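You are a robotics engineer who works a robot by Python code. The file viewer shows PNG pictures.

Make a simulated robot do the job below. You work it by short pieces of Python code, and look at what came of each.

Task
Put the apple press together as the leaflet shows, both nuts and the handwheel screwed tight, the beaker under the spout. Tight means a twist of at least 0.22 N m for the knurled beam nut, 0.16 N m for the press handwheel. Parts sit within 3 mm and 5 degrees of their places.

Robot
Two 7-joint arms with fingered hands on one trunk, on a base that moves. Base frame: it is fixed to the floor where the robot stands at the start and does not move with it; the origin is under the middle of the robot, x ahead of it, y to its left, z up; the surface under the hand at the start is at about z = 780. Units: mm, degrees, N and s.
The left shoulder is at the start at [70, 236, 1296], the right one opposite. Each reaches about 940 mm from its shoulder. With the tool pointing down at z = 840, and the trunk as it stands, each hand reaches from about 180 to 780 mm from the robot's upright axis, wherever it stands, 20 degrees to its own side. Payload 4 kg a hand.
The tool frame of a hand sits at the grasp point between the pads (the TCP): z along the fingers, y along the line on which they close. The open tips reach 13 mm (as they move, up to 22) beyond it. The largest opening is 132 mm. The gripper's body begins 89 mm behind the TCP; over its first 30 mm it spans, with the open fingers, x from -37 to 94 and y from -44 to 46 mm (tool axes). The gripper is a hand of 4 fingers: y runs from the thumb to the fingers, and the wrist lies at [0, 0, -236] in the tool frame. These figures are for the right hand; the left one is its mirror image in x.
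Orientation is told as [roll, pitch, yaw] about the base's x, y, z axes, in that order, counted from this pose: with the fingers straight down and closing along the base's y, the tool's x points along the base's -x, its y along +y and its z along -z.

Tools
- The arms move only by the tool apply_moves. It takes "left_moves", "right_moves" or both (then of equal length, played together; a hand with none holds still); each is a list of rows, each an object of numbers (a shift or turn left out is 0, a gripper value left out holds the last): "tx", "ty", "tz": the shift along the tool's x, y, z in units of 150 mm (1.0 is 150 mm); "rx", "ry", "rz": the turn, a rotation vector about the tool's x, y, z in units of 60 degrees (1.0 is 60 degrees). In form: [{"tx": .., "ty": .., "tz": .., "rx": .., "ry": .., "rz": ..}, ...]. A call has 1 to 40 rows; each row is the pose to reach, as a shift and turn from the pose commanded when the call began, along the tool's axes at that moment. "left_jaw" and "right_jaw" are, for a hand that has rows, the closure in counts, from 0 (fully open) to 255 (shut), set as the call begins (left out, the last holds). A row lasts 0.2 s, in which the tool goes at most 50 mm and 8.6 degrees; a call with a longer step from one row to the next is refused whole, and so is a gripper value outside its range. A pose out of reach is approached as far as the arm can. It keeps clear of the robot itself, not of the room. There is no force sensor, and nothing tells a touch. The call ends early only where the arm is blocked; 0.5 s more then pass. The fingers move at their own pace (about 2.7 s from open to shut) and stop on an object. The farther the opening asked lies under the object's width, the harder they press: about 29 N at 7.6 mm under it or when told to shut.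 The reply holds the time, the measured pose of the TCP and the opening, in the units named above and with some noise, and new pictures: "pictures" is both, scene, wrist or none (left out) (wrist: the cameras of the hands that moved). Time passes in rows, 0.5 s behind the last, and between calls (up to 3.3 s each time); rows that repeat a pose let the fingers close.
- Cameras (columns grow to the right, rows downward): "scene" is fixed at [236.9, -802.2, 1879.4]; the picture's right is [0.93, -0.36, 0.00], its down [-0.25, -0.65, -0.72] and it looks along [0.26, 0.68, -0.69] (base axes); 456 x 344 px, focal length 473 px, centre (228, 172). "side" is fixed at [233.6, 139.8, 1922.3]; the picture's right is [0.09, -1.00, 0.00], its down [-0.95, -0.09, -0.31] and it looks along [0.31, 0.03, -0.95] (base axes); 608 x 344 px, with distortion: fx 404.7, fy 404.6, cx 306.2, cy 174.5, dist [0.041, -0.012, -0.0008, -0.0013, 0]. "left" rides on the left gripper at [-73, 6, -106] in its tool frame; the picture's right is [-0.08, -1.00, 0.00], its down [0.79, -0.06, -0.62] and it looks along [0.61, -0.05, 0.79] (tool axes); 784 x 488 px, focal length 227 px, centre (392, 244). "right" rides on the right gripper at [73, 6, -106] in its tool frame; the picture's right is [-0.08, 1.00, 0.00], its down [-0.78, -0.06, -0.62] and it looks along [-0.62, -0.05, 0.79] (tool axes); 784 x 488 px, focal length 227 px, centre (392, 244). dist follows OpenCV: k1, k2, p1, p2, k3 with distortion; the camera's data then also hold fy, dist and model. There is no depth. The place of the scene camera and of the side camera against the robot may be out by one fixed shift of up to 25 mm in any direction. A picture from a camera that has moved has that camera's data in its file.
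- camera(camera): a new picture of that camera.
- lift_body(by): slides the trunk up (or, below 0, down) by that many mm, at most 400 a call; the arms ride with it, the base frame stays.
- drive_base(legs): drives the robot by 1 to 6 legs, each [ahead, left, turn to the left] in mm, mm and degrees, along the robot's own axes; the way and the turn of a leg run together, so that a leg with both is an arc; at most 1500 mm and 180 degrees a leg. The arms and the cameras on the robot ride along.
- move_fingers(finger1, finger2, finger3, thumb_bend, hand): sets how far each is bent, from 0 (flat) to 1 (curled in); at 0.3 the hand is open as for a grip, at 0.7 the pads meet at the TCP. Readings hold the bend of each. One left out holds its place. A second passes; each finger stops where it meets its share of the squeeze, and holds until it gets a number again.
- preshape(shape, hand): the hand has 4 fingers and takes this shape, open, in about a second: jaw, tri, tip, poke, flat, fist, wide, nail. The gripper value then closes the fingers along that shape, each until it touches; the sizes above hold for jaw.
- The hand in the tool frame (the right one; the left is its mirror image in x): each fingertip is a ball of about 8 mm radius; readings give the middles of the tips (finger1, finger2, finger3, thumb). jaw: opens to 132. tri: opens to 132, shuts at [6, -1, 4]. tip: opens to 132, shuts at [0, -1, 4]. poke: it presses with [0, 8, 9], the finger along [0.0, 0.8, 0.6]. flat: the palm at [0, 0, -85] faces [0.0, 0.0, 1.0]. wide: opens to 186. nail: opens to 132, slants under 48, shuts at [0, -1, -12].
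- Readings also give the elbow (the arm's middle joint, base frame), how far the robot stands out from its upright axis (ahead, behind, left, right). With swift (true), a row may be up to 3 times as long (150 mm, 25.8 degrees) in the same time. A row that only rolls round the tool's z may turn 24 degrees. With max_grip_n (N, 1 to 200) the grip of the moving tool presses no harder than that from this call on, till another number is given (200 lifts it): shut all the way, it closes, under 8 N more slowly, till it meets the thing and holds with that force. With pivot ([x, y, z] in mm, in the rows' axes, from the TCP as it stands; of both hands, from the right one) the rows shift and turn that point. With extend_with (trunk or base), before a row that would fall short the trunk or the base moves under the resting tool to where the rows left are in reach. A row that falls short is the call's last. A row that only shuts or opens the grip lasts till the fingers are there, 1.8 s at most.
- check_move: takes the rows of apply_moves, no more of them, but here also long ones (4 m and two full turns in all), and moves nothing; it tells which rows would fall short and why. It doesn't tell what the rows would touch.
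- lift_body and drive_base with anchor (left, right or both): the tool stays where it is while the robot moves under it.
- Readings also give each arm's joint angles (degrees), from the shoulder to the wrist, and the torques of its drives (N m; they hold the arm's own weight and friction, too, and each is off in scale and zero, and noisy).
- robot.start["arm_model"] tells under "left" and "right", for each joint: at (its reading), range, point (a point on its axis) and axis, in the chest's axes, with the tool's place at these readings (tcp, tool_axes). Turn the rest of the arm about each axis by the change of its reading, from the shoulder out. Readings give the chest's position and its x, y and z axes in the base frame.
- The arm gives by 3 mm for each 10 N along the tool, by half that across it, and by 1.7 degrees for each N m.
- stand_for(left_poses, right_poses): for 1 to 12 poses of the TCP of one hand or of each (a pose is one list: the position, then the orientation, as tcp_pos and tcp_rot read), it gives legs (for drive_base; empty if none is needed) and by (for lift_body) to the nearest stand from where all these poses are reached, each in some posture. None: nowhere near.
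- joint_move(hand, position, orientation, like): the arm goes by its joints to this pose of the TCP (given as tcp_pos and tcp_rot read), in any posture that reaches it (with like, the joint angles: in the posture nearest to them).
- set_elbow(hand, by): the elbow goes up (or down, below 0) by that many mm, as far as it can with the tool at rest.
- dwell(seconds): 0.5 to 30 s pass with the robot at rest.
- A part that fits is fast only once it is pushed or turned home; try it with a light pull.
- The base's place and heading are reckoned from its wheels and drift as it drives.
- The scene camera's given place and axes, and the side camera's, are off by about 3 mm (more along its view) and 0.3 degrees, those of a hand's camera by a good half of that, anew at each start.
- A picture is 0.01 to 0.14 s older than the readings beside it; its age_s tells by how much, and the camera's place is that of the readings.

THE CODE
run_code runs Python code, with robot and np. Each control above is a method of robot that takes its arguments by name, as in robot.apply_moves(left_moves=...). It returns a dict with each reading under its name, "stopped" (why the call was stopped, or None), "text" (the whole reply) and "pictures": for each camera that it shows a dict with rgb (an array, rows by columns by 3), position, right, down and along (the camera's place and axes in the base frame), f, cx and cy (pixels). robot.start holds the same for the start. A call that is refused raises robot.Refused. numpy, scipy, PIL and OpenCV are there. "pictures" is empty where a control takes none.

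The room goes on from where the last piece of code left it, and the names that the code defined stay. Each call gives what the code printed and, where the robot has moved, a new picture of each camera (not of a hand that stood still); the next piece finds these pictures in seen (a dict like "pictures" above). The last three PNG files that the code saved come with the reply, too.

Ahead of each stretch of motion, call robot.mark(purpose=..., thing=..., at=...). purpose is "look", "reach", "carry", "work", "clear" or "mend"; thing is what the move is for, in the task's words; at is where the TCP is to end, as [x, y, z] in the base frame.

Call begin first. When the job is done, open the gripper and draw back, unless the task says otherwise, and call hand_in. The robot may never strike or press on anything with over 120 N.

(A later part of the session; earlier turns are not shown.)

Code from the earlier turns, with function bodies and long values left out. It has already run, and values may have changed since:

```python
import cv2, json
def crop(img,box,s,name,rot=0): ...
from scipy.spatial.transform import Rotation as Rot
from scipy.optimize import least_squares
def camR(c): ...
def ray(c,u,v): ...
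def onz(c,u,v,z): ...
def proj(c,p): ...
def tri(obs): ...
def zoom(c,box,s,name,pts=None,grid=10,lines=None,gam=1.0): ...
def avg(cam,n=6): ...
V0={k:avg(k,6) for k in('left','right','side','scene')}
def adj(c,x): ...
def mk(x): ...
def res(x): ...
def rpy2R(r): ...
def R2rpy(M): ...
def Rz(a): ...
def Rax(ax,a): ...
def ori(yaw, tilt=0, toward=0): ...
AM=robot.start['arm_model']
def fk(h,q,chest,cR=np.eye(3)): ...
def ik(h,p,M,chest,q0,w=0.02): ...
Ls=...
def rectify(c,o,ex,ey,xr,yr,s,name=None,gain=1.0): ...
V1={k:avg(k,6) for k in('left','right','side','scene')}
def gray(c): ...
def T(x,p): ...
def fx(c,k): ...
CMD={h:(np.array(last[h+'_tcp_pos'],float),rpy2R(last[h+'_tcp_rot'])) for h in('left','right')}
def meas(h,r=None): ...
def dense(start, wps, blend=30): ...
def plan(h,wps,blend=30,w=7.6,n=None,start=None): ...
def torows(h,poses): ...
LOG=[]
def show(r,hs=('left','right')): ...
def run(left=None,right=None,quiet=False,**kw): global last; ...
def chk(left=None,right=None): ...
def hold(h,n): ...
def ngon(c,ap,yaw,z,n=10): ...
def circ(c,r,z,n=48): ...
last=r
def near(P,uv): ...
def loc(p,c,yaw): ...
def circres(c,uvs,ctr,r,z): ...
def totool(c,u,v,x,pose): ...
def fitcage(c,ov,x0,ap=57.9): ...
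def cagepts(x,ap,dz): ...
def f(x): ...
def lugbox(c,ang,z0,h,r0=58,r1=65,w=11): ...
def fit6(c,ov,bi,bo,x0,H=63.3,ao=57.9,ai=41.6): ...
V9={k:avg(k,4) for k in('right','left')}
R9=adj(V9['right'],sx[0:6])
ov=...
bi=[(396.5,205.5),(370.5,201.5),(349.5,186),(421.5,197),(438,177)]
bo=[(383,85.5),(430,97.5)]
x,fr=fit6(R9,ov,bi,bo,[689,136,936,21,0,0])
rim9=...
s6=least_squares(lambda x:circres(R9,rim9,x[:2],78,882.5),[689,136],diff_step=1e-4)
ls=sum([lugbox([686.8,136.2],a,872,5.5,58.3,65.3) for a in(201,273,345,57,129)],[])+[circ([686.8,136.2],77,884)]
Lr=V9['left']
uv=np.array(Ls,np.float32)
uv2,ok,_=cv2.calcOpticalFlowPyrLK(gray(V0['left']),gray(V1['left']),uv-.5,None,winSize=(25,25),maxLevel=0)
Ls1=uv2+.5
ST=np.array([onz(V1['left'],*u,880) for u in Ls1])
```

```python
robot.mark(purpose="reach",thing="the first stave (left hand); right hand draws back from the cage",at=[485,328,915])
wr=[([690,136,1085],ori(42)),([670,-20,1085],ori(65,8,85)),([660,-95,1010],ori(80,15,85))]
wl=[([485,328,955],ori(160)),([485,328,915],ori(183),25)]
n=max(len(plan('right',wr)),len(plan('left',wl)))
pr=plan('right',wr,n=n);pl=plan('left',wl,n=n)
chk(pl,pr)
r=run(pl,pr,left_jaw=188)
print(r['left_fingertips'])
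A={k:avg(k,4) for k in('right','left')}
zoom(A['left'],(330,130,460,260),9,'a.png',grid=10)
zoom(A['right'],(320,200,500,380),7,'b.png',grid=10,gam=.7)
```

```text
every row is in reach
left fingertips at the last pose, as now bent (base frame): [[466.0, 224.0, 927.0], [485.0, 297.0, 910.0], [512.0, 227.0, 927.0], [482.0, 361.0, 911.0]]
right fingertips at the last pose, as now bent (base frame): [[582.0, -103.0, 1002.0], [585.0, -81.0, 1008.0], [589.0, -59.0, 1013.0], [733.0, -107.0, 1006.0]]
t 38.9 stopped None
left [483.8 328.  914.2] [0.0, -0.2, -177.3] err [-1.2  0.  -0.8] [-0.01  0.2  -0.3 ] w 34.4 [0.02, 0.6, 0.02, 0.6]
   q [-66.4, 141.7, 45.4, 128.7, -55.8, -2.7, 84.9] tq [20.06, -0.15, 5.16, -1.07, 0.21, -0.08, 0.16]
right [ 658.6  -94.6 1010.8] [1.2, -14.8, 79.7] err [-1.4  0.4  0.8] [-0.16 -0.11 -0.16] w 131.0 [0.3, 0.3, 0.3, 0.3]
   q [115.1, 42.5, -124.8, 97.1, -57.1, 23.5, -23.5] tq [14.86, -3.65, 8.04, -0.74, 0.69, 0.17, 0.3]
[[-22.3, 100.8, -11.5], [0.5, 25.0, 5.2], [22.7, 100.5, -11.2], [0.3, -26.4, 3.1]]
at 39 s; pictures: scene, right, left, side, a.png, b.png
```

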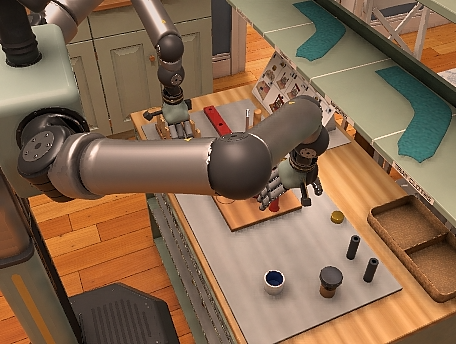

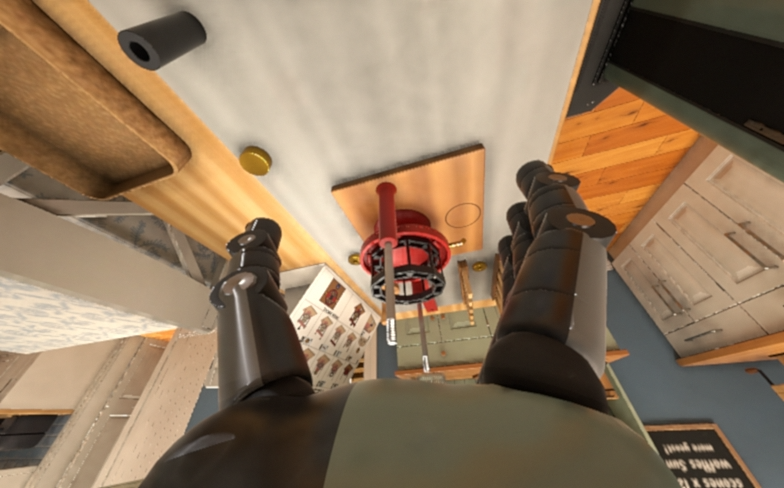

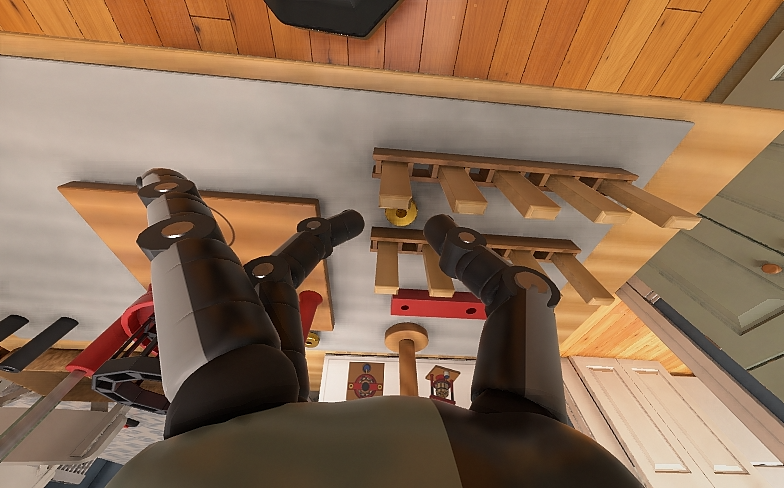

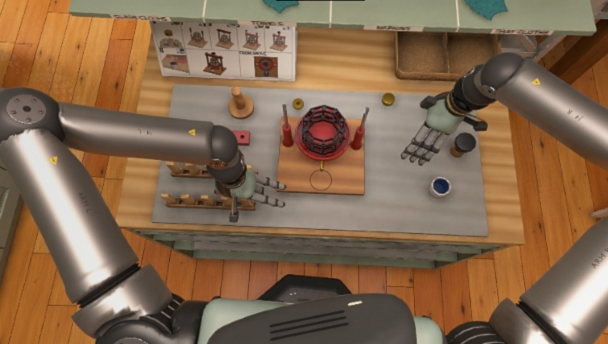

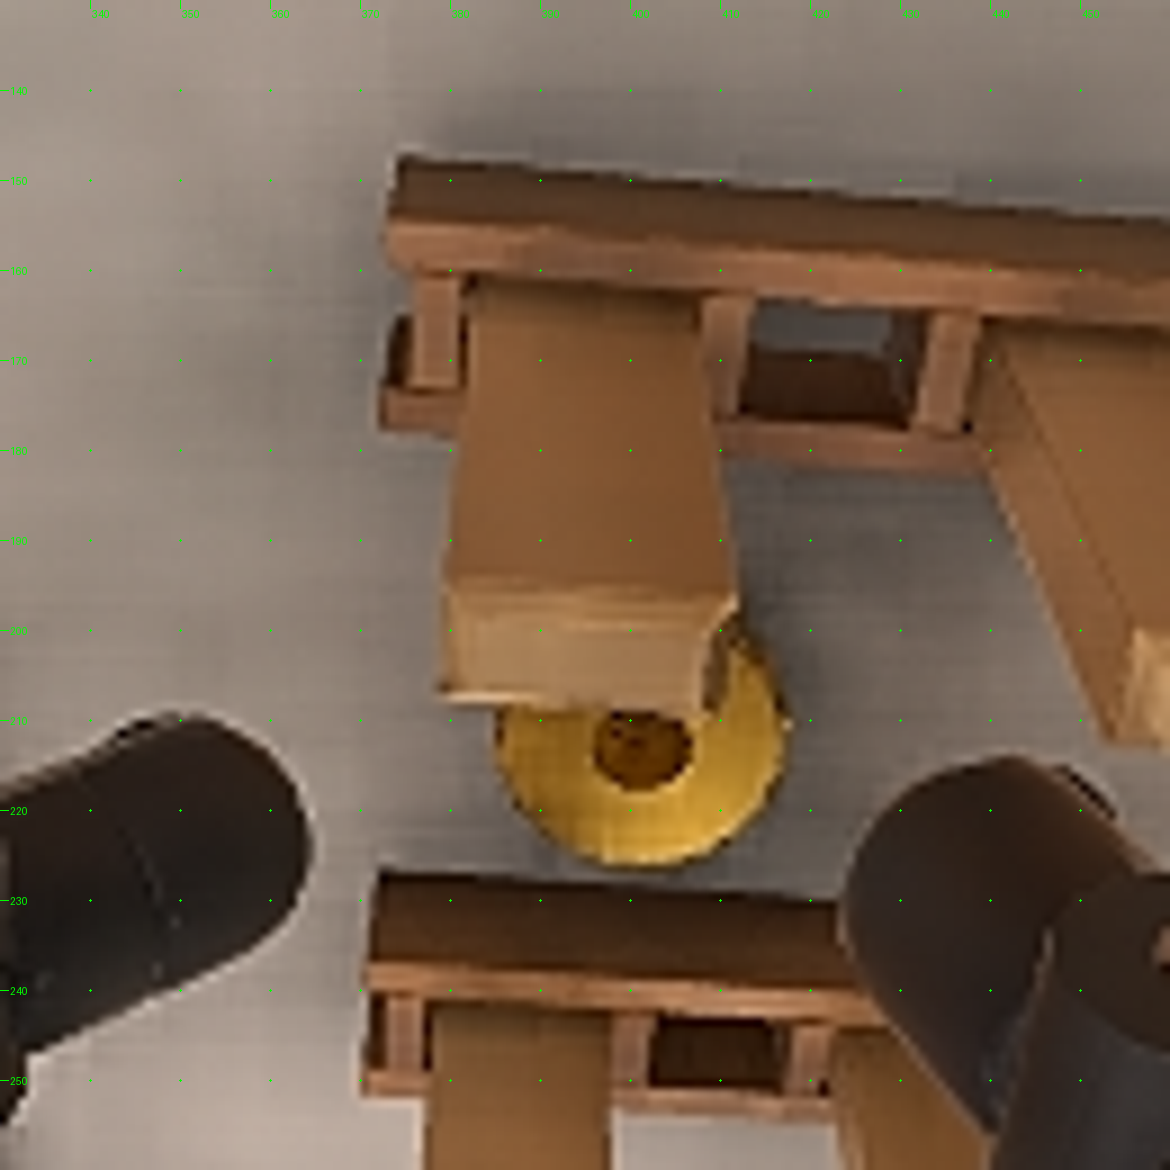

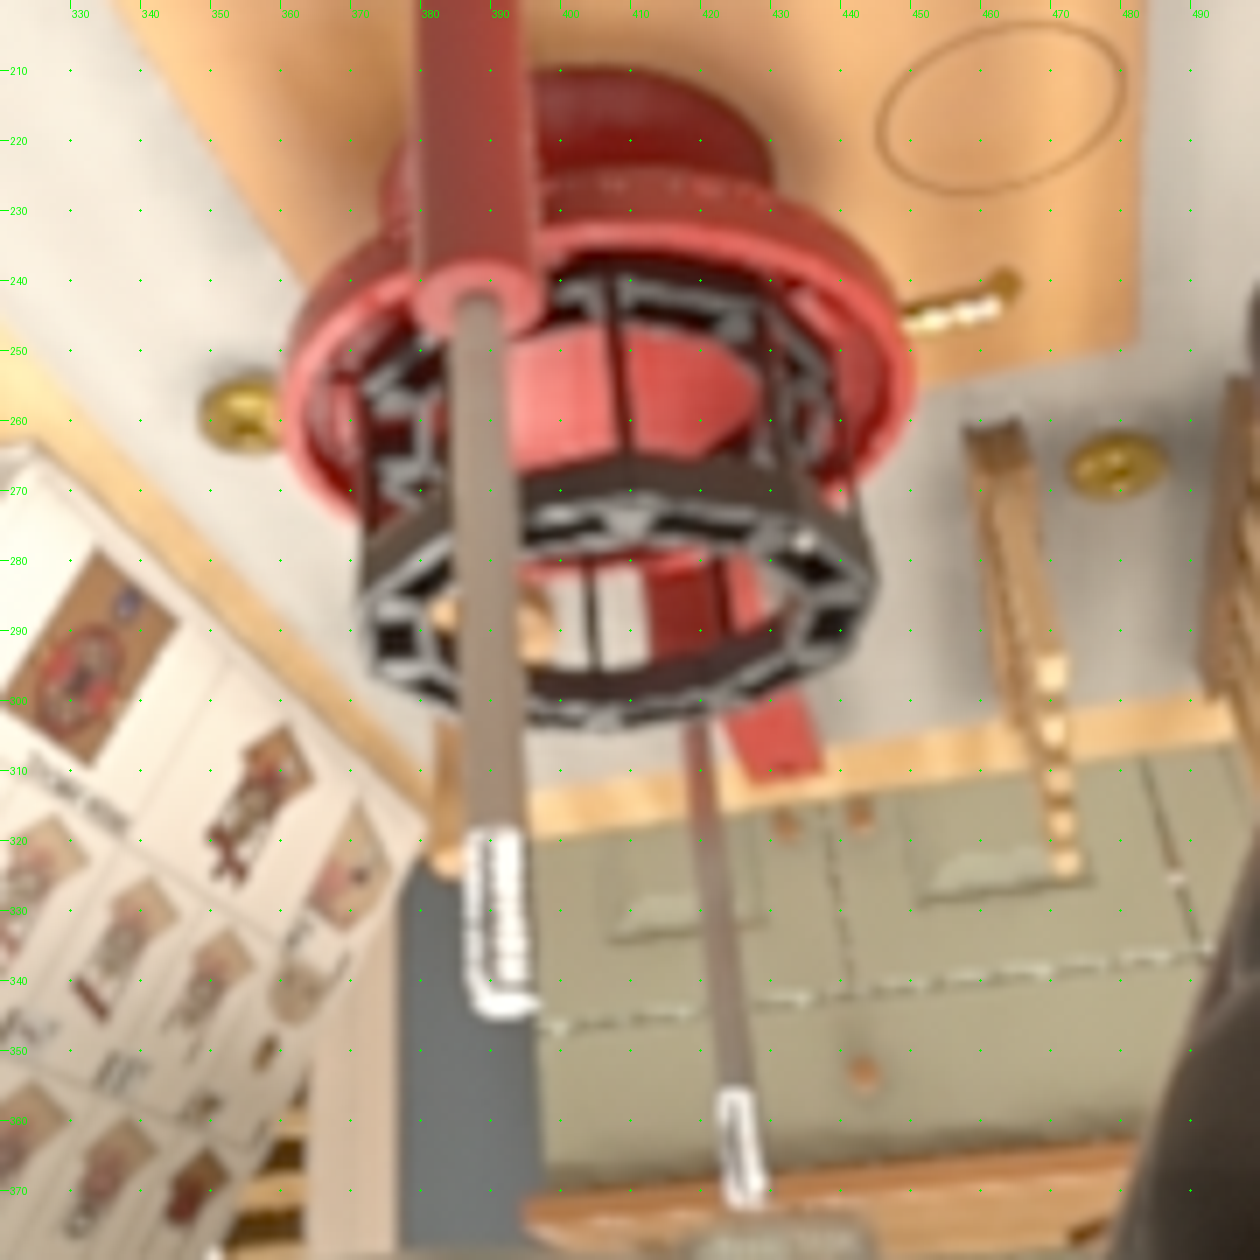

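```python
La=A['left'];pL,ML=meas('left')
print('cam in tool',ML.T@(La['position']-pL),camR(La)@ML)
tp=np.array(last['left_fingertips']);print(proj(La,tp@ML.T+pL))
print(totool(La,349.8,224,0.4,(pL,ML)),totool(La,439,229.5,0.3,(pL,ML)))
for i,u0,u in((9,(393.7,165.3),(394.5,203.6)),(8,(399.2,96),(469.5,208)),(4,(489.2,172.3),(386.5,290.5))):
    print(i,tri([(V1['left'],*Ls1[i]),(Lr,*u0),(La,*u)]),tri([(Lr,*u0),(La,*u)]))
print([ML.T@(onz(La,u,v,879.5)-pL) for u,v in[(379,194),(412,195.7)]],[ML.T@(onz(La,u,v,882)-pL) for u,v in[(381.5,198.5),(408.5,199.5),(407.5,209),(380.5,207.5)]])
zoom(La,(430,160,710,240),5,'a.png')
```

```text
cam in tool [ -72.14    6.03 -107.15] [[-0.08 -1.    0.  ]
 [ 0.78 -0.06 -0.62]
 [ 0.61 -0.05  0.79]]
[[172.31 186.17]
 [350.08 220.84]
 [214.02 260.3 ]
 [437.85 228.43]]
[ 0.4  24.65  1.76] [  0.3  -26.91   2.09]
9 (array([485.2 , 329.16, 883.09]), [[0.2, -0.3], [-0.9, -0.5], [-0.2, 0.7]]) (array([485.75, 328.9 , 881.81]), [[-0.4, -0.6], [-0.7, 0.5]])
8 (array([482.34, 381.26, 882.36]), [[-0.4, -0.5], [-1.4, 0.7], [-0.1, 0.7]]) (array([483.14, 381.92, 880.2 ]), [[-0.3, -0.4], [-0.4, 0.3]])
4 (array([574.3 , 333.38, 883.05]), [[-0.5, -0.3], [-0.6, 0.2], [-0.4, 0.4]]) (array([575.04, 333.59, 882.15]), [[-0.1, -0.3], [-0.2, 0.2]])
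[array([-3.51,  9.71, 34.71]), array([ -4.04, -12.73,  34.71])] [array([-1.57,  7.82, 32.21]), array([ -2.28, -10.41,  32.21]), array([  4.99, -10.61,  32.18]), array([ 5.31,  8.17, 32.18])]
at 39 s; pictures: a.png
```

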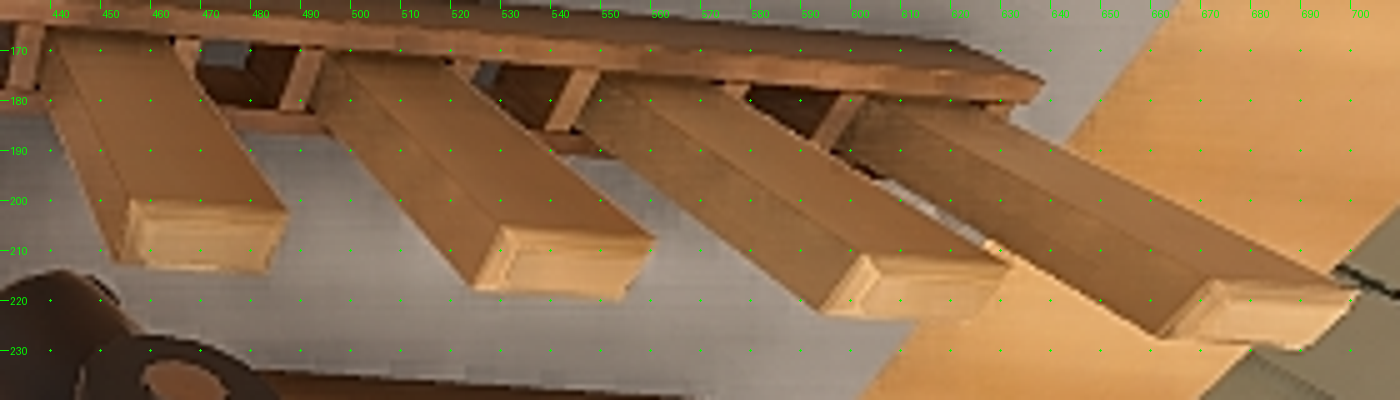

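```python
robot.mark(purpose="reach",thing="the first stave",at=[485,329,877])
p0,M0=CMD['left']
r=run(plan('left',[(p0+[0.7,0.3,-37.7],M0,14)]))
B0=avg('left',2)
r=run(hold('left',3),left_jaw=255,max_grip_n=15)
print(r['left_fingertips'])
B=avg('left',4)
zoom(B0,(330,140,460,280),8,'a.png',grid=10,gam=.7)
zoom(B,(330,140,460,280),8,'b.png',grid=10,gam=.7)
pL,ML=meas('left');print('cam in tool',ML.T@(B['position']-pL))
```

```text
t 39.9 stopped None
left [484.1 330.4 883.3] [0.0, -0.2, -177.3] err [-1.6  2.1  6. ] [-0.01  0.2  -0.3 ] w 34.4 [0.02, 0.6, 0.02, 0.6]
   q [-66.5, 146.7, 37.3, 126.3, -47.1, -4.8, 84.4] tq [21.27, 0.2, 4.38, -0.21, 0.27, 0.04, 0.14]
t 41.8 stopped None
left [483.8 330.  883.9] [0.1, -0.2, -177.3] err [-1.9  1.7  6.6] [-0.11  0.19 -0.3 ] w 18.8 [0.16, 0.65, 0.16, 0.65]
   q [-66.4, 146.6, 37.3, 126.4, -47.1, -4.8, 84.4] tq [21.2, 0.01, 4.65, -0.96, 0.26, -0.06, 0.14]
[[-23.3, 86.7, 0.5], [0.3, 17.1, 4.5], [22.9, 87.2, -0.1], [-0.1, -17.2, 3.7]]
cam in tool [ -72.43    6.   -107.74]
at 42 s; pictures: scene, left, side, a.png, b.png
```

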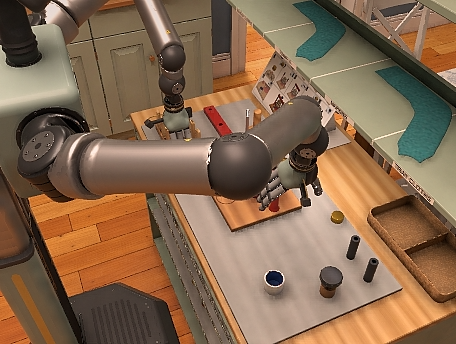

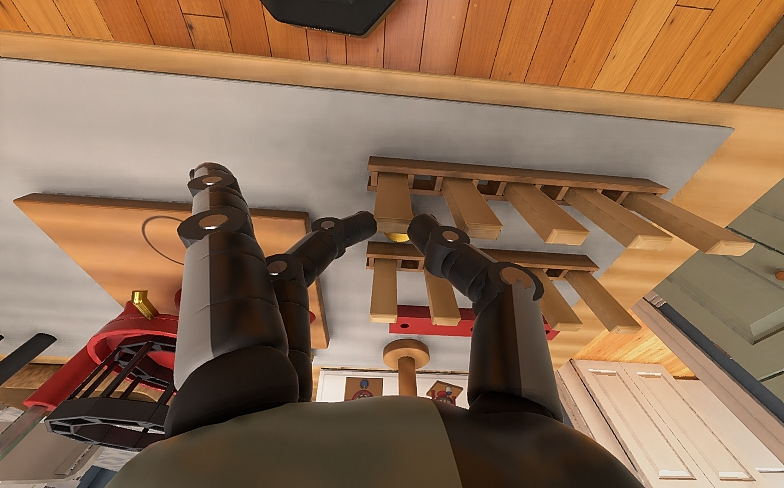

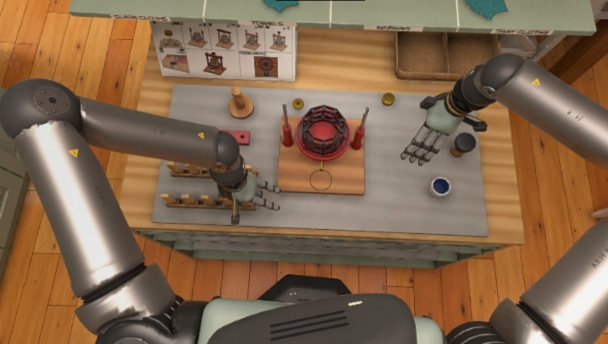

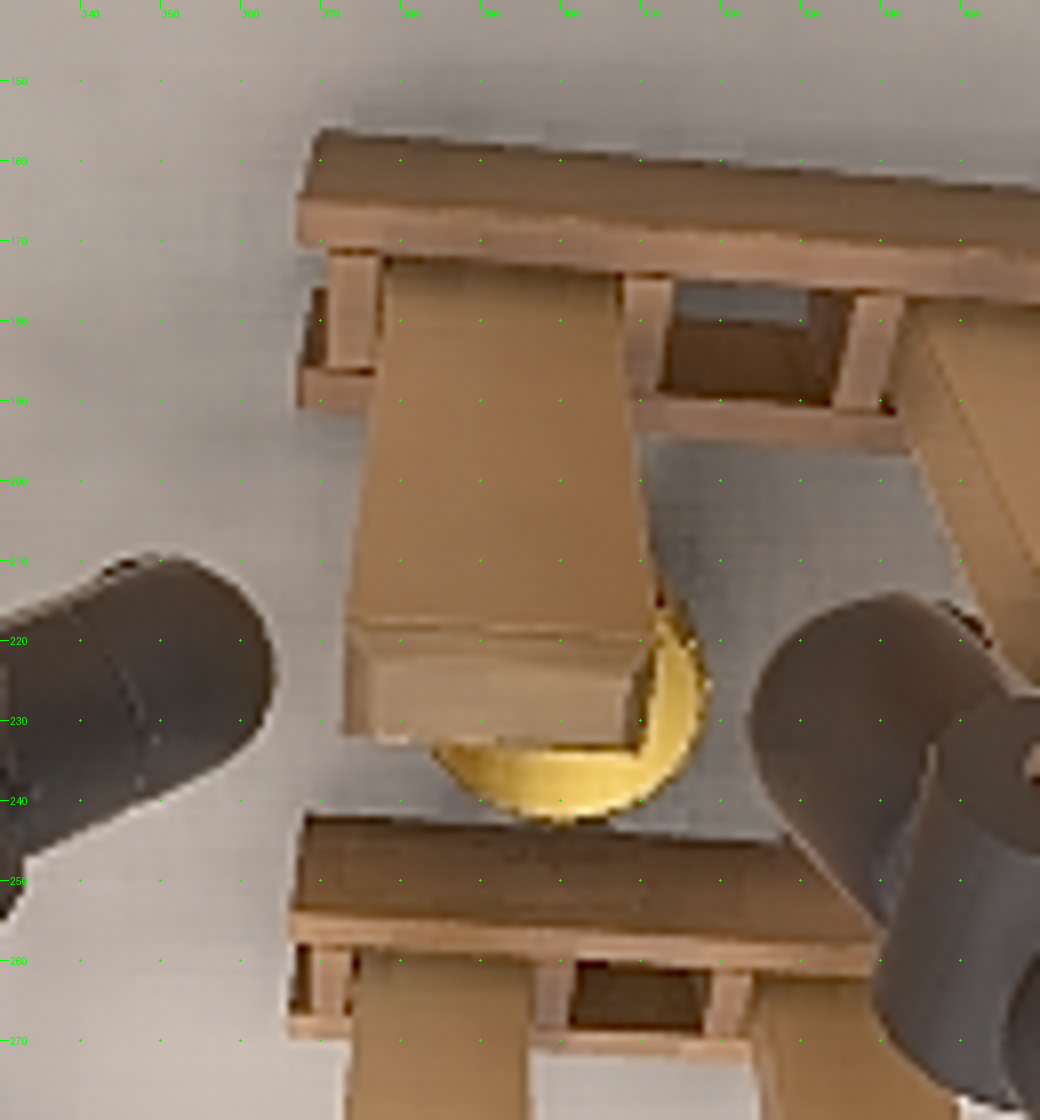

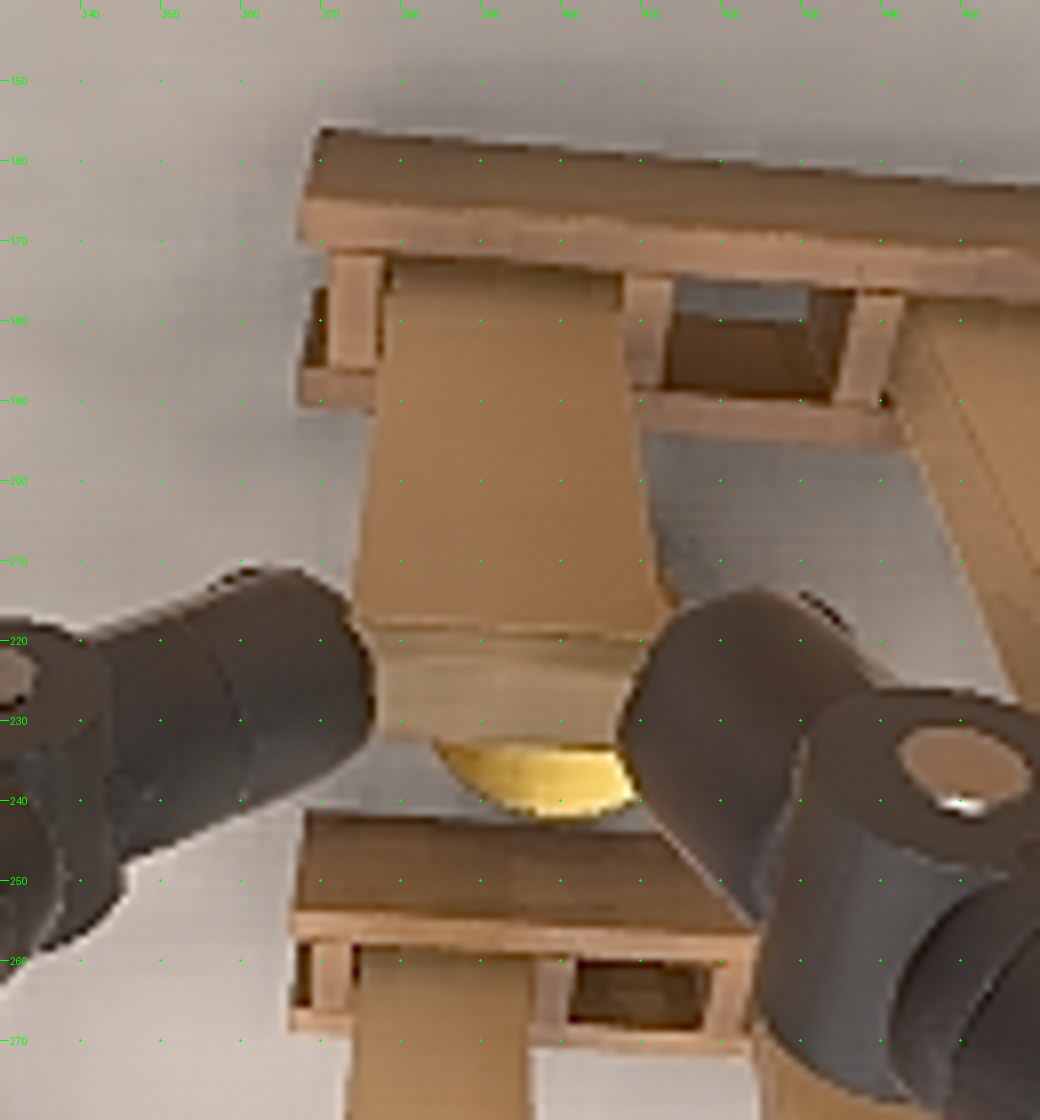

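```python
print(last['text'][:300]);print(LOG[-2]['text'][:300])
def margin_ik(h,p,M,chest,q0):
    rg=np.array(AM[h]['range']);mid=rg.mean(1);hw=(rg[:,1]-rg[:,0])/2
    def f(q):
        a,B,_,_=fk(h,q,chest);m=np.minimum(q-rg[:,0],rg[:,1]-q)
        return np.r_[a-p,np.degrees(Rot.from_matrix(B@M.T).as_rotvec())*4,0.3*np.exp(-(m-10)/10)]
    s_=least_squares(f,np.array(q0,float),max_nfev=60);q=s_.x;m=np.minimum(q-rg[:,0],rg[:,1]-q)
    return q,m.min(),np.linalg.norm(s_.fun[:6])
keyL=[('rack near',[485,329,877],ori(93)),('rack near far',[475,537,877],ori(93)),('rack2',[574,333,877],ori(93)),('over',[690,137,1075],ori(93)),('slot',[740,137,960],ori(93)),('slot',[690,87,960],ori(93)),('sleeve/nut',[683,236,1060],ori(93)),('nutR',[693,36,1060],ori(93))]
for dz in(100,0,-100,-200):
  for nm,q0 in(('flip',[-40,135,30,120,-55,10,0]),('norm',[100,35,-110,100,-60,10,0])):
    ch=np.array([93,123,1294+dz]);out=[]
    for k,p,M in keyL:
        q,m,e=margin_ik('left',np.array(p,float),M,ch,q0);out.append('%.0f(%.1f)'%(m,e))
        if k=='rack near': qq=q
    print(dz,nm,out,qq.round())
```

```text
time_s: 41.8
left_tcp_pos: [483.8, 330.0, 883.9]
left_tcp_rot: [0.1, -0.2, -177.3]
left_width: 18.8
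left_shape: tip
left_bend: [0.16, 0.65, 0.16, 0.65]
left_fingertips: [[-23.3, 86.7, 0.5], [0.3, 17.1, 4.5], [22.9, 87.2, -0.1], [-0.1, -17.2, 3.7]]
left_joint angles: [-66.4, 146.6, 37.3, 126.4, -47.1
time_s: 39.9
left_tcp_pos: [484.1, 330.4, 883.3]
left_tcp_rot: [0.0, -0.2, -177.3]
left_width: 34.4
left_shape: tip
left_bend: [0.02, 0.6, 0.02, 0.6]
left_fingertips: [[-22.3, 100.8, -11.5], [0.5, 25.0, 5.2], [22.7, 100.5, -11.2], [0.3, -26.4, 3.1]]
left_joint angles: [-66.5, 146.7, 37.3, 126.3, -47
100 flip ['-13(0.2)', '-3(0.0)', '-14(0.3)', '-27(5.4)', '-33(20.5)', '-33(19.8)', '-16(0.5)', '-36(30.6)'] [-79. 157.  27. 114. -32. -10.  -8.]
100 norm ['25(0.0)', '28(0.0)', '26(0.0)', '22(0.0)', '12(0.0)', '14(0.0)', '22(0.0)', '6(0.0)'] [  81.   41. -119.  112.  -59.  -19.  -20.]
0 flip ['-1(0.0)', '18(0.0)', '-4(0.1)', '-27(5.9)', '-31(15.3)', '-32(14.9)', '-14(0.4)', '-36(31.1)'] [-67. 148.  37. 125. -46.  -5.  -5.]
0 norm ['20(0.0)', '16(0.0)', '22(0.0)', '20(0.0)', '16(0.0)', '16(0.0)', '20(0.0)', '5(0.0)'] [  99.   42. -124.  124.  -63.   -9.  -10.]
-100 flip ['7(0.0)', '19(0.0)', '3(0.0)', '-30(10.3)', '-31(16.2)', '-32(15.3)', '-17(0.8)', '-36(37.1)'] [-57. 140.  47. 132. -59.   6.  -3.]
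-100 norm ['13(0.0)', '4(0.0)', '20(0.0)', '16(0.0)', '15(0.0)', '15(0.0)', '16(0.0)', '2(0.0)'] [ 118.   43. -126.  131.  -65.    5.   -4.]
-200 flip ['11(0.0)', '18(0.0)', '5(0.0)', '-32(23.6)', '-33(23.2)', '-33(20.7)', '-24(3.9)', '-37(50.0)'] [-46. 136.  56. 133. -68.  22.  -3.]
-200 norm ['11(0.0)', '-4(0.0)', '18(0.0)', '3(0.0)', '7(0.0)', '12(0.0)', '9(0.0)', '-3(0.1)'] [ 136.   43. -127.  133.  -66.   22.   -2.]
at 42 s; pictures: none, as the robot has not moved
```

```python
ch=np.array(last['chest position'])
for pa,pb in(([470,420,1060],[480,380,1040]),([480,400,1030],[484,340,1020])):
    qa,_=ik('left',np.array(pa,float),ori(170),ch,np.array([-45,140,35,130,-58,15,70.]))
    qb,m,e=margin_ik('left',np.array(pb,float),ori(183),ch,[100,42,-124,124,-63,5,80])
    print(qa.round(),qb.round(),m,e)
    for t in np.linspace(0,1,9):
        p,M,pts,_=fk('left',qa+(qb-qa)*t,ch);print('  ',p.round(),M[:,2],pts[3].round(),pts[4].round())
```

```text
[-30. 127.  32. 136. -64.  19.  60.] [ 133.   52. -130.  134.  -70.   15.   79.] 9.743176181829426 0.002823102972646654
   [ 470.  420. 1060.] [-0.  0. -1.] [ 292.  622. 1477.] [ 446.  411. 1370.]
   [ 463.  476. 1069.] [ 0.07 -0.07 -1.  ] [ 216.  660. 1457.] [ 421.  483. 1378.]
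   [ 452.  484. 1057.] [ 0.12 -0.2  -0.97] [ 169.  687. 1406.] [ 399.  530. 1361.]
   [ 453.  450. 1039.] [ 0.13 -0.35 -0.93] [ 161.  702. 1345.] [ 395.  545. 1330.]
   [ 459.  393. 1028.] [ 0.1  -0.48 -0.87] [ 191.  704. 1296.] [ 411.  527. 1306.]
   [ 461.  337. 1026.] [ 0.02 -0.51 -0.86] [ 245.  694. 1279.] [ 435.  487. 1298.]
   [ 459.  306. 1024.] [-0.05 -0.44 -0.9 ] [ 301.  674. 1302.] [ 454.  437. 1308.]
   [ 463.  319. 1024.] [-0.06 -0.26 -0.96] [ 339.  648. 1359.] [ 462.  396. 1328.]
   [ 480.  380. 1040.] [-0. -0. -1.] [ 342.  616. 1439.] [ 461.  375. 1352.]
[-37. 132.  33. 134. -59.  15.  63.] [ 126.   45. -127.  133.  -66.   12.   85.] 10.66269094743734 0.00229075577816989
   [ 480.  400. 1030.] [-0.  0. -1.] [ 327.  604. 1474.] [ 461.  394. 1342.]
   [ 477.  473. 1048.] [ 0.08 -0.05 -1.  ] [ 241.  651. 1464.] [ 436.  477. 1358.]
   [ 465.  489. 1039.] [ 0.13 -0.18 -0.97] [ 182.  684. 1413.] [ 409.  532. 1344.]
   [ 463.  453. 1020.] [ 0.16 -0.35 -0.92] [ 167.  701. 1346.] [ 401.  548. 1311.]
   [ 469.  384. 1009.] [ 0.12 -0.5  -0.86] [ 196.  703. 1288.] [ 417.  527. 1283.]
   [ 469.  313. 1010.] [ 0.03 -0.56 -0.83] [ 257.  689. 1264.] [ 444.  478. 1274.]
   [ 461.  270. 1010.] [-0.06 -0.49 -0.87] [ 324.  663. 1285.] [ 463.  418. 1286.]
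   [ 462.  277. 1008.] [-0.08 -0.3  -0.95] [ 371.  627. 1348.] [ 470.  366. 1308.]
   [ 484.  340. 1020.] [-0.  0. -1.] [ 381.  585. 1437.] [ 468.  338. 1333.]
at 42 s; pictures: none, as the robot has not moved
```

```python
robot.mark(purpose="mend",thing="the first stave (the left arm is at its joint limits; change its posture)",at=[484,335,1000])
CMD['left']=meas('left')
p0,M0=CMD['left']
r=run([(p0,M0)]*2+plan('left',[(p0+[0,0,40],M0,20),([480,405,1030],ori(178))]),left_jaw=188)
r=robot.joint_move(hand='left',position=[484,335,1000],orientation=R2rpy(ori(183)).tolist(),like=[122,44,-127,132,-66,10,85]);last=r
CMD['left']=(np.array([484,335,1000.]),ori(183));show(r)
```

```text
t 45.3 stopped None
left [ 478.5  404.  1030.3] [0.2, 0.0, 178.4] err [-1.5 -1.   0.3] [-0.2   0.01  0.4 ] w 34.7 [0.07, 0.6, 0.07, 0.6]
   q [-36.2, 130.3, 32.9, 135.0, -59.7, 14.5, 70.9] tq [15.68, 3.78, 5.01, -3.42, 0.16, -0.01, 0.16]
t 51.7 stopped None
left [ 482.7  336.3 1001.5] [0.2, 0.0, -177.1] err [-1.3  1.3  1.5] [-0.2  -0.01 -0.1 ] w 34.7 [0.07, 0.6, 0.07, 0.6]
   q [122.3, 44.9, -125.8, 133.4, -66.1, 8.2, 86.1] tq [17.45, -3.68, 6.08, -2.93, 0.15, -0.26, 0.05]
right [ 658.3  -94.4 1011.2] [1.2, -14.8, 79.7] err [-1.7  0.6  1.2] [-0.16 -0.11 -0.16] w 131.0 [0.3, 0.3, 0.3, 0.3]
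   q [115.0, 42.5, -124.8, 97.1, -57.0, 23.3, -23.5] tq [16.54, -3.08, 7.39, -1.42, 0.54, 0.16, 0.23]
at 52 s; pictures: scene, left, side
```

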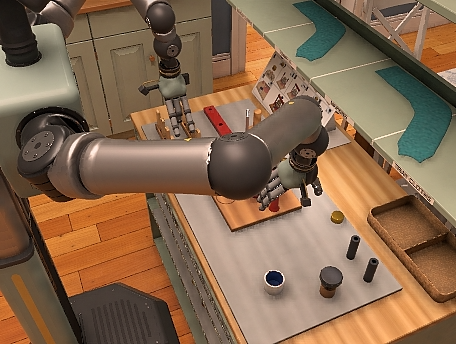

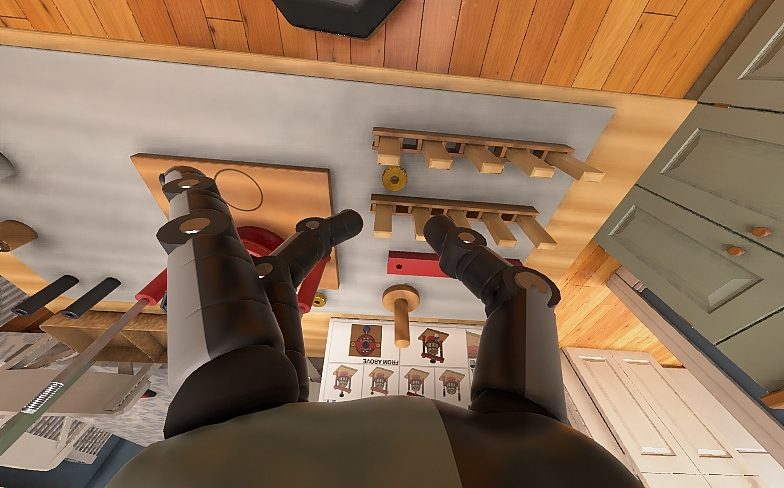

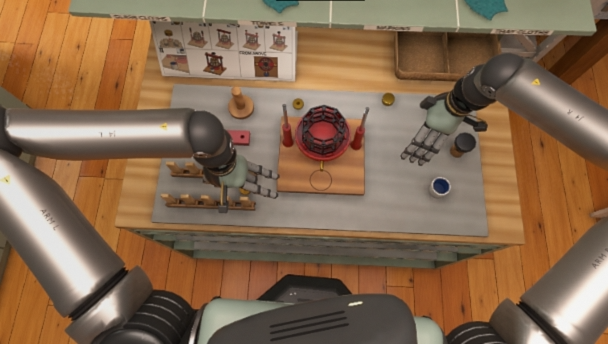

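```python
robot.mark(purpose="reach",thing="the first stave",at=[485,329,877])
r=run(plan('left',[([485.7,328.3,925],ori(183),35),([485.7,328.3,876.5],ori(183),16)],blend=20))
B0=avg('left',3)
zoom(B0,(330,140,460,280),8,'a.png',grid=10,gam=.7)
```

```text
t 53.4 stopped None
left [485.  329.3 875.3] [0.2, -0.1, -177.1] err [-0.7  1.  -1.2] [-0.2   0.09 -0.1 ] w 34.7 [0.07, 0.6, 0.07, 0.6]
   q [99.8, 42.2, -125.4, 124.3, -61.6, -9.6, 80.2] tq [20.35, -1.83, 5.22, 0.38, 0.29, -0.05, 0.08]
at 53 s; pictures: scene, left, side, a.png
```

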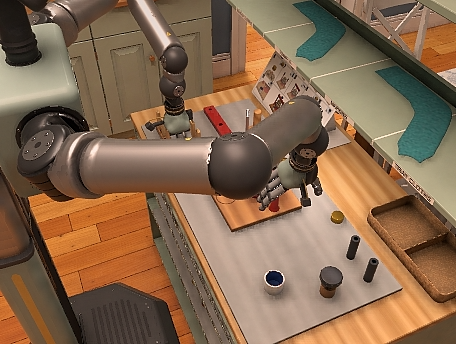

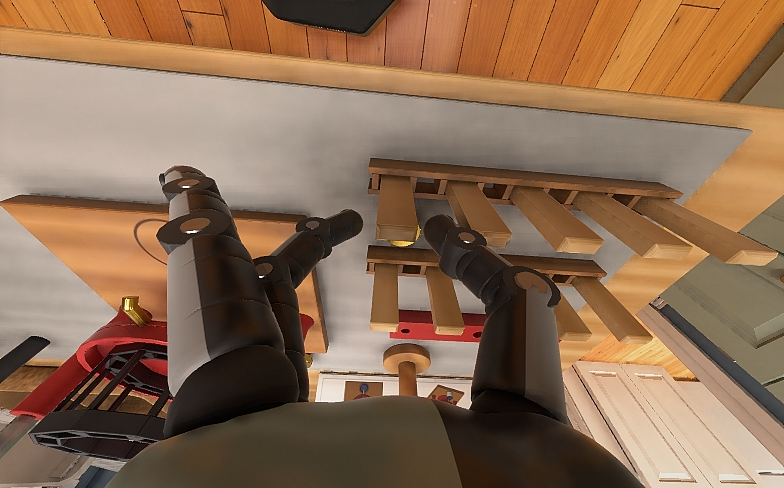

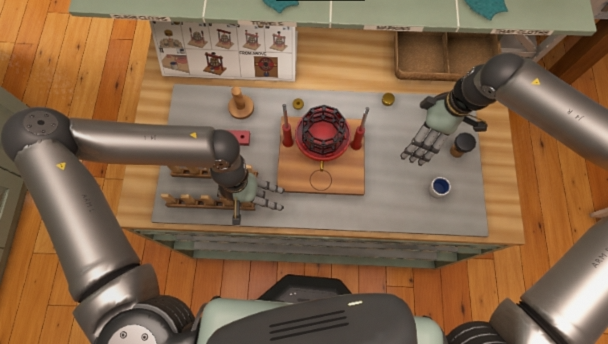

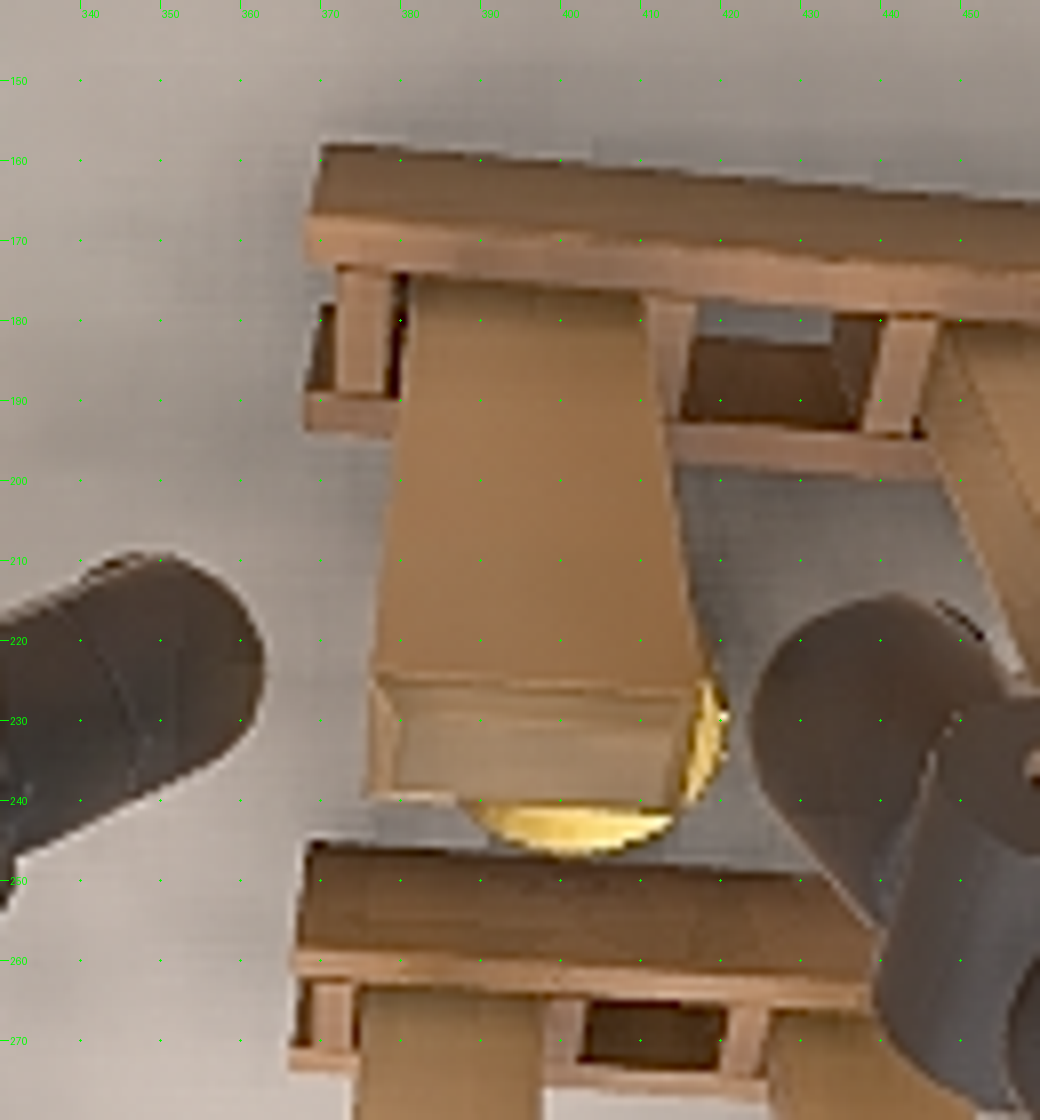

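```python
p0,M0=CMD['left']
r=run([(p0+[-.5,1.2,0],M0)]*3,left_jaw=255,max_grip_n=15)
print(r['left_fingertips'])
B=avg('left',3)
CC=np.array([690,137.1]);CY=21.8;RS=49.5
def slot(th): return np.r_[CC+RS*np.array([np.cos(np.radians(th)),np.sin(np.radians(th))]),936.]
robot.mark(purpose="carry",thing="the first stave into the cage",at=[693,88,958])
p0,M0=CMD['left']
r=run(plan('left',[(p0+[0,0,25],M0,12),(p0+[0,0,60],M0,30)]))
print(r['left_fingertips'])
B2=avg('left',3)
zoom(B,(330,140,460,280),8,'a.png',grid=10,gam=.7)
zoom(B2,(330,140,460,280),8,'b.png',grid=10,gam=.7)
```

```text
t 54.4 stopped None
left [485.5 328.2 876.4] [0.2, 0.0, -177.1] err [ 0.3 -1.3 -0.1] [-0.2  -0.01 -0.1 ] w 17.4 [0.02, 0.64, 0.02, 0.65]
   q [99.9, 42.5, -125.4, 124.5, -61.6, -9.7, 80.1] tq [20.6, -1.54, 6.34, 0.92, 0.17, -0.1, 0.03]
[[-23.0, 100.1, -10.5], [0.0, 18.1, 6.2], [22.7, 99.0, -9.7], [0.2, -19.4, 4.1]]
t 55.9 stopped None
left [485.3 327.7 936.7] [0.3, 0.0, -177.1] err [ 0.1 -1.8  0.2] [-0.3  -0.02 -0.1 ] w 18.0 [0.21, 0.65, 0.21, 0.65]
   q [108.1, 44.3, -122.3, 129.8, -66.6, -2.3, 84.3] tq [18.89, -3.37, 6.24, -0.52, 0.1, -0.03, 0.12]
[[-23.3, 82.8, 1.9], [-0.2, 16.2, 4.3], [22.7, 82.5, 2.0], [0.7, -17.3, 3.3]]
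at 56 s; pictures: scene, left, side, a.png, b.png
```

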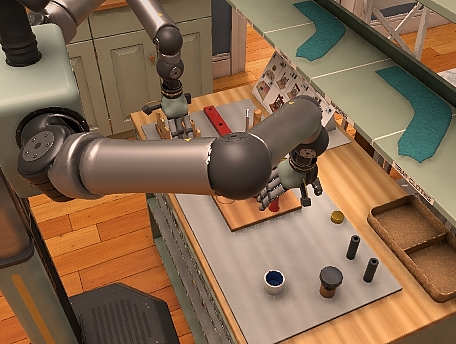

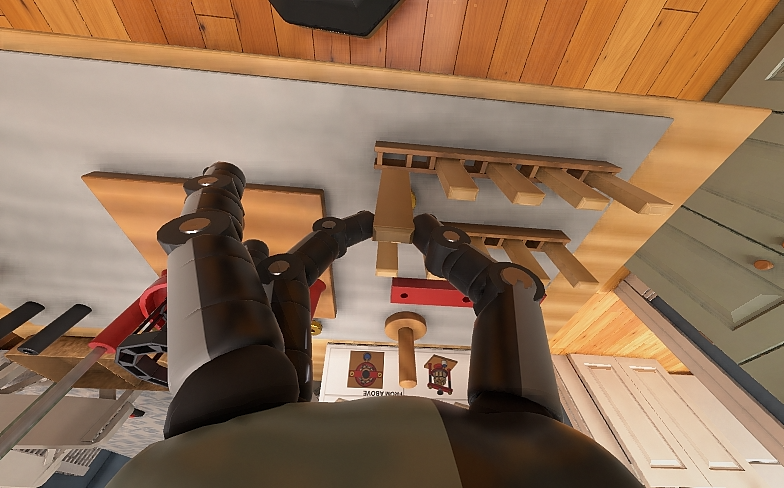

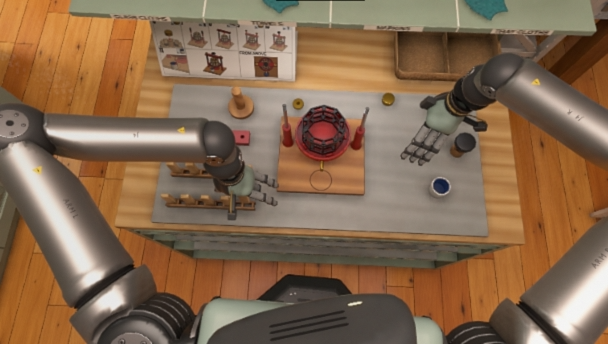

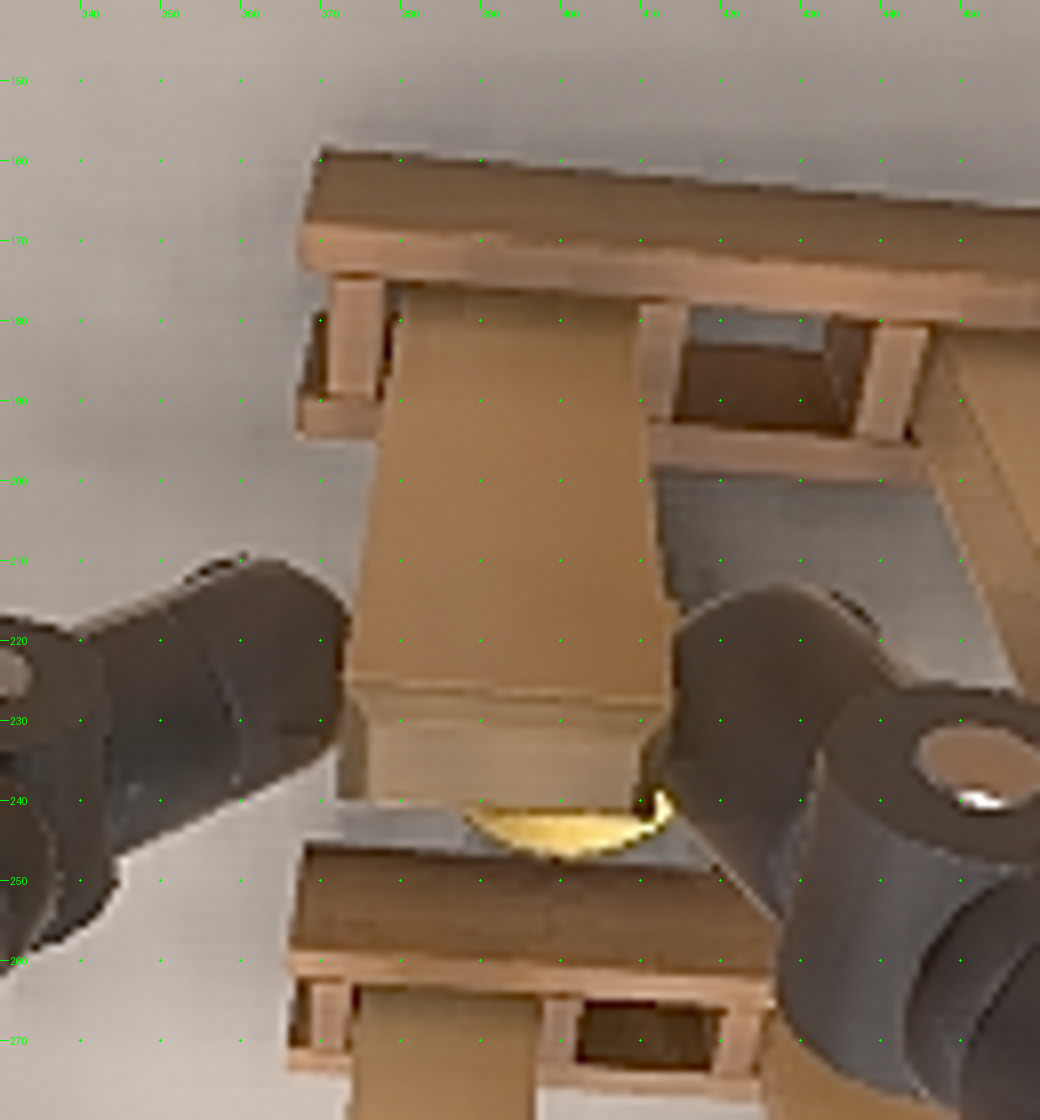

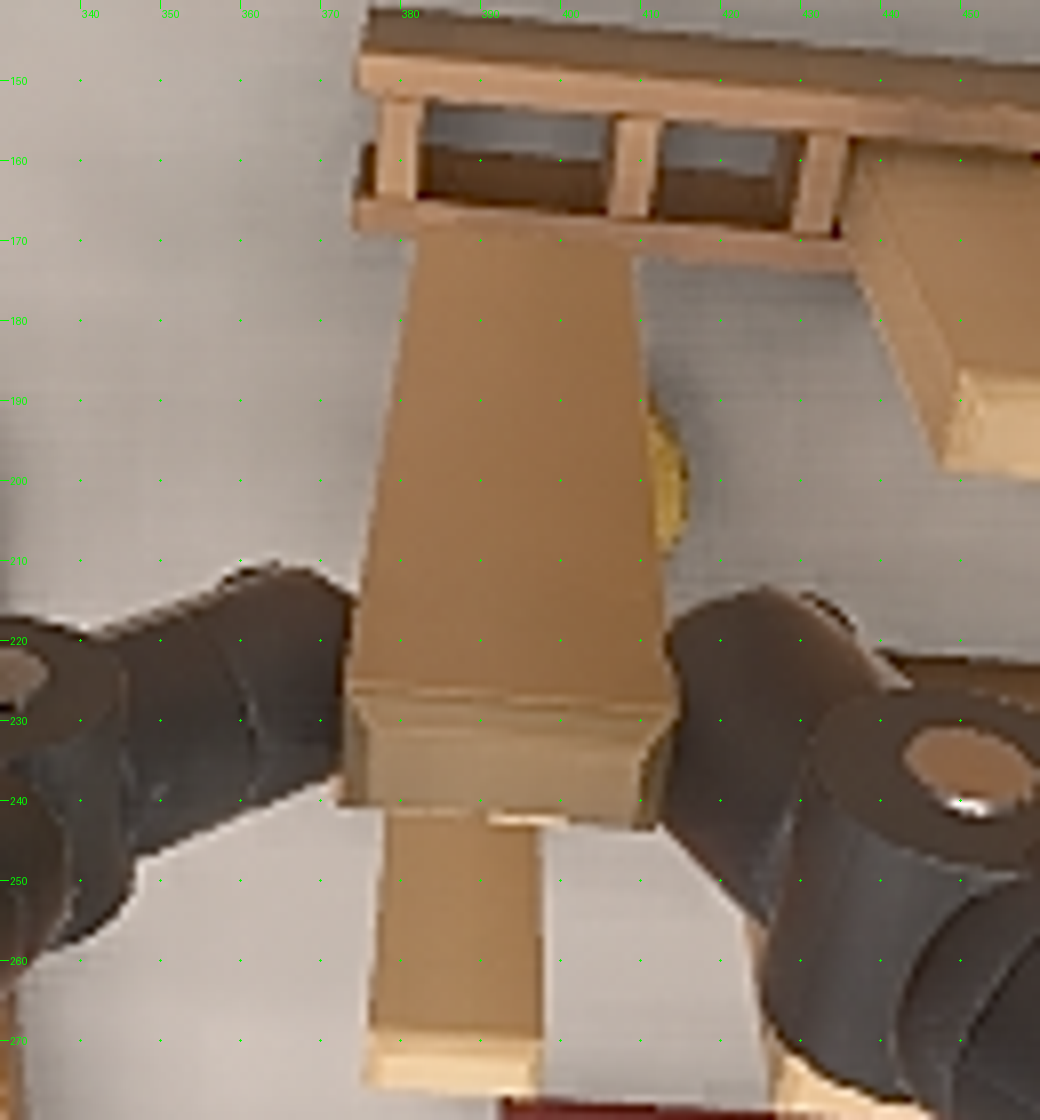

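```python
th=-86.2;sp=slot(th)
pl=plan('left',[([500,310,1010],ori(170)),([600,170,1070],ori(125)),([sp[0]+.7,sp[1],1065],ori(93.8)),([sp[0]+.7,sp[1],1029],ori(93.8),16)],blend=40)
r=run(pl)
print(r['left_fingertips'])
A={k:avg(k,4) for k in('right','left')}
zoom(A['left'],(300,30,500,250),6,'a.png',grid=10,gam=.7)
zoom(A['right'],(340,240,470,380),8,'b.png',grid=10,gam=.7)
```

```text
t 60.4 stopped None
left [ 693.8   88.7 1028.9] [-0.1, 0.0, 93.8] err [-0.18  0.99 -0.1 ] [ 0.01 -0.1  -0.  ] w 18.0 [0.27, 0.65, 0.27, 0.65]
   q [113.8, -7.1, -126.4, 66.2, -62.0, 36.7, -11.3] tq [28.59, 1.65, 4.23, -6.79, 0.25, -0.12, 0.15]
[[-22.6, 78.0, 2.9], [-0.2, 16.2, 4.3], [23.0, 78.1, 3.0], [0.7, -17.3, 3.3]]
at 60 s; pictures: scene, left, side, a.png, b.png
```

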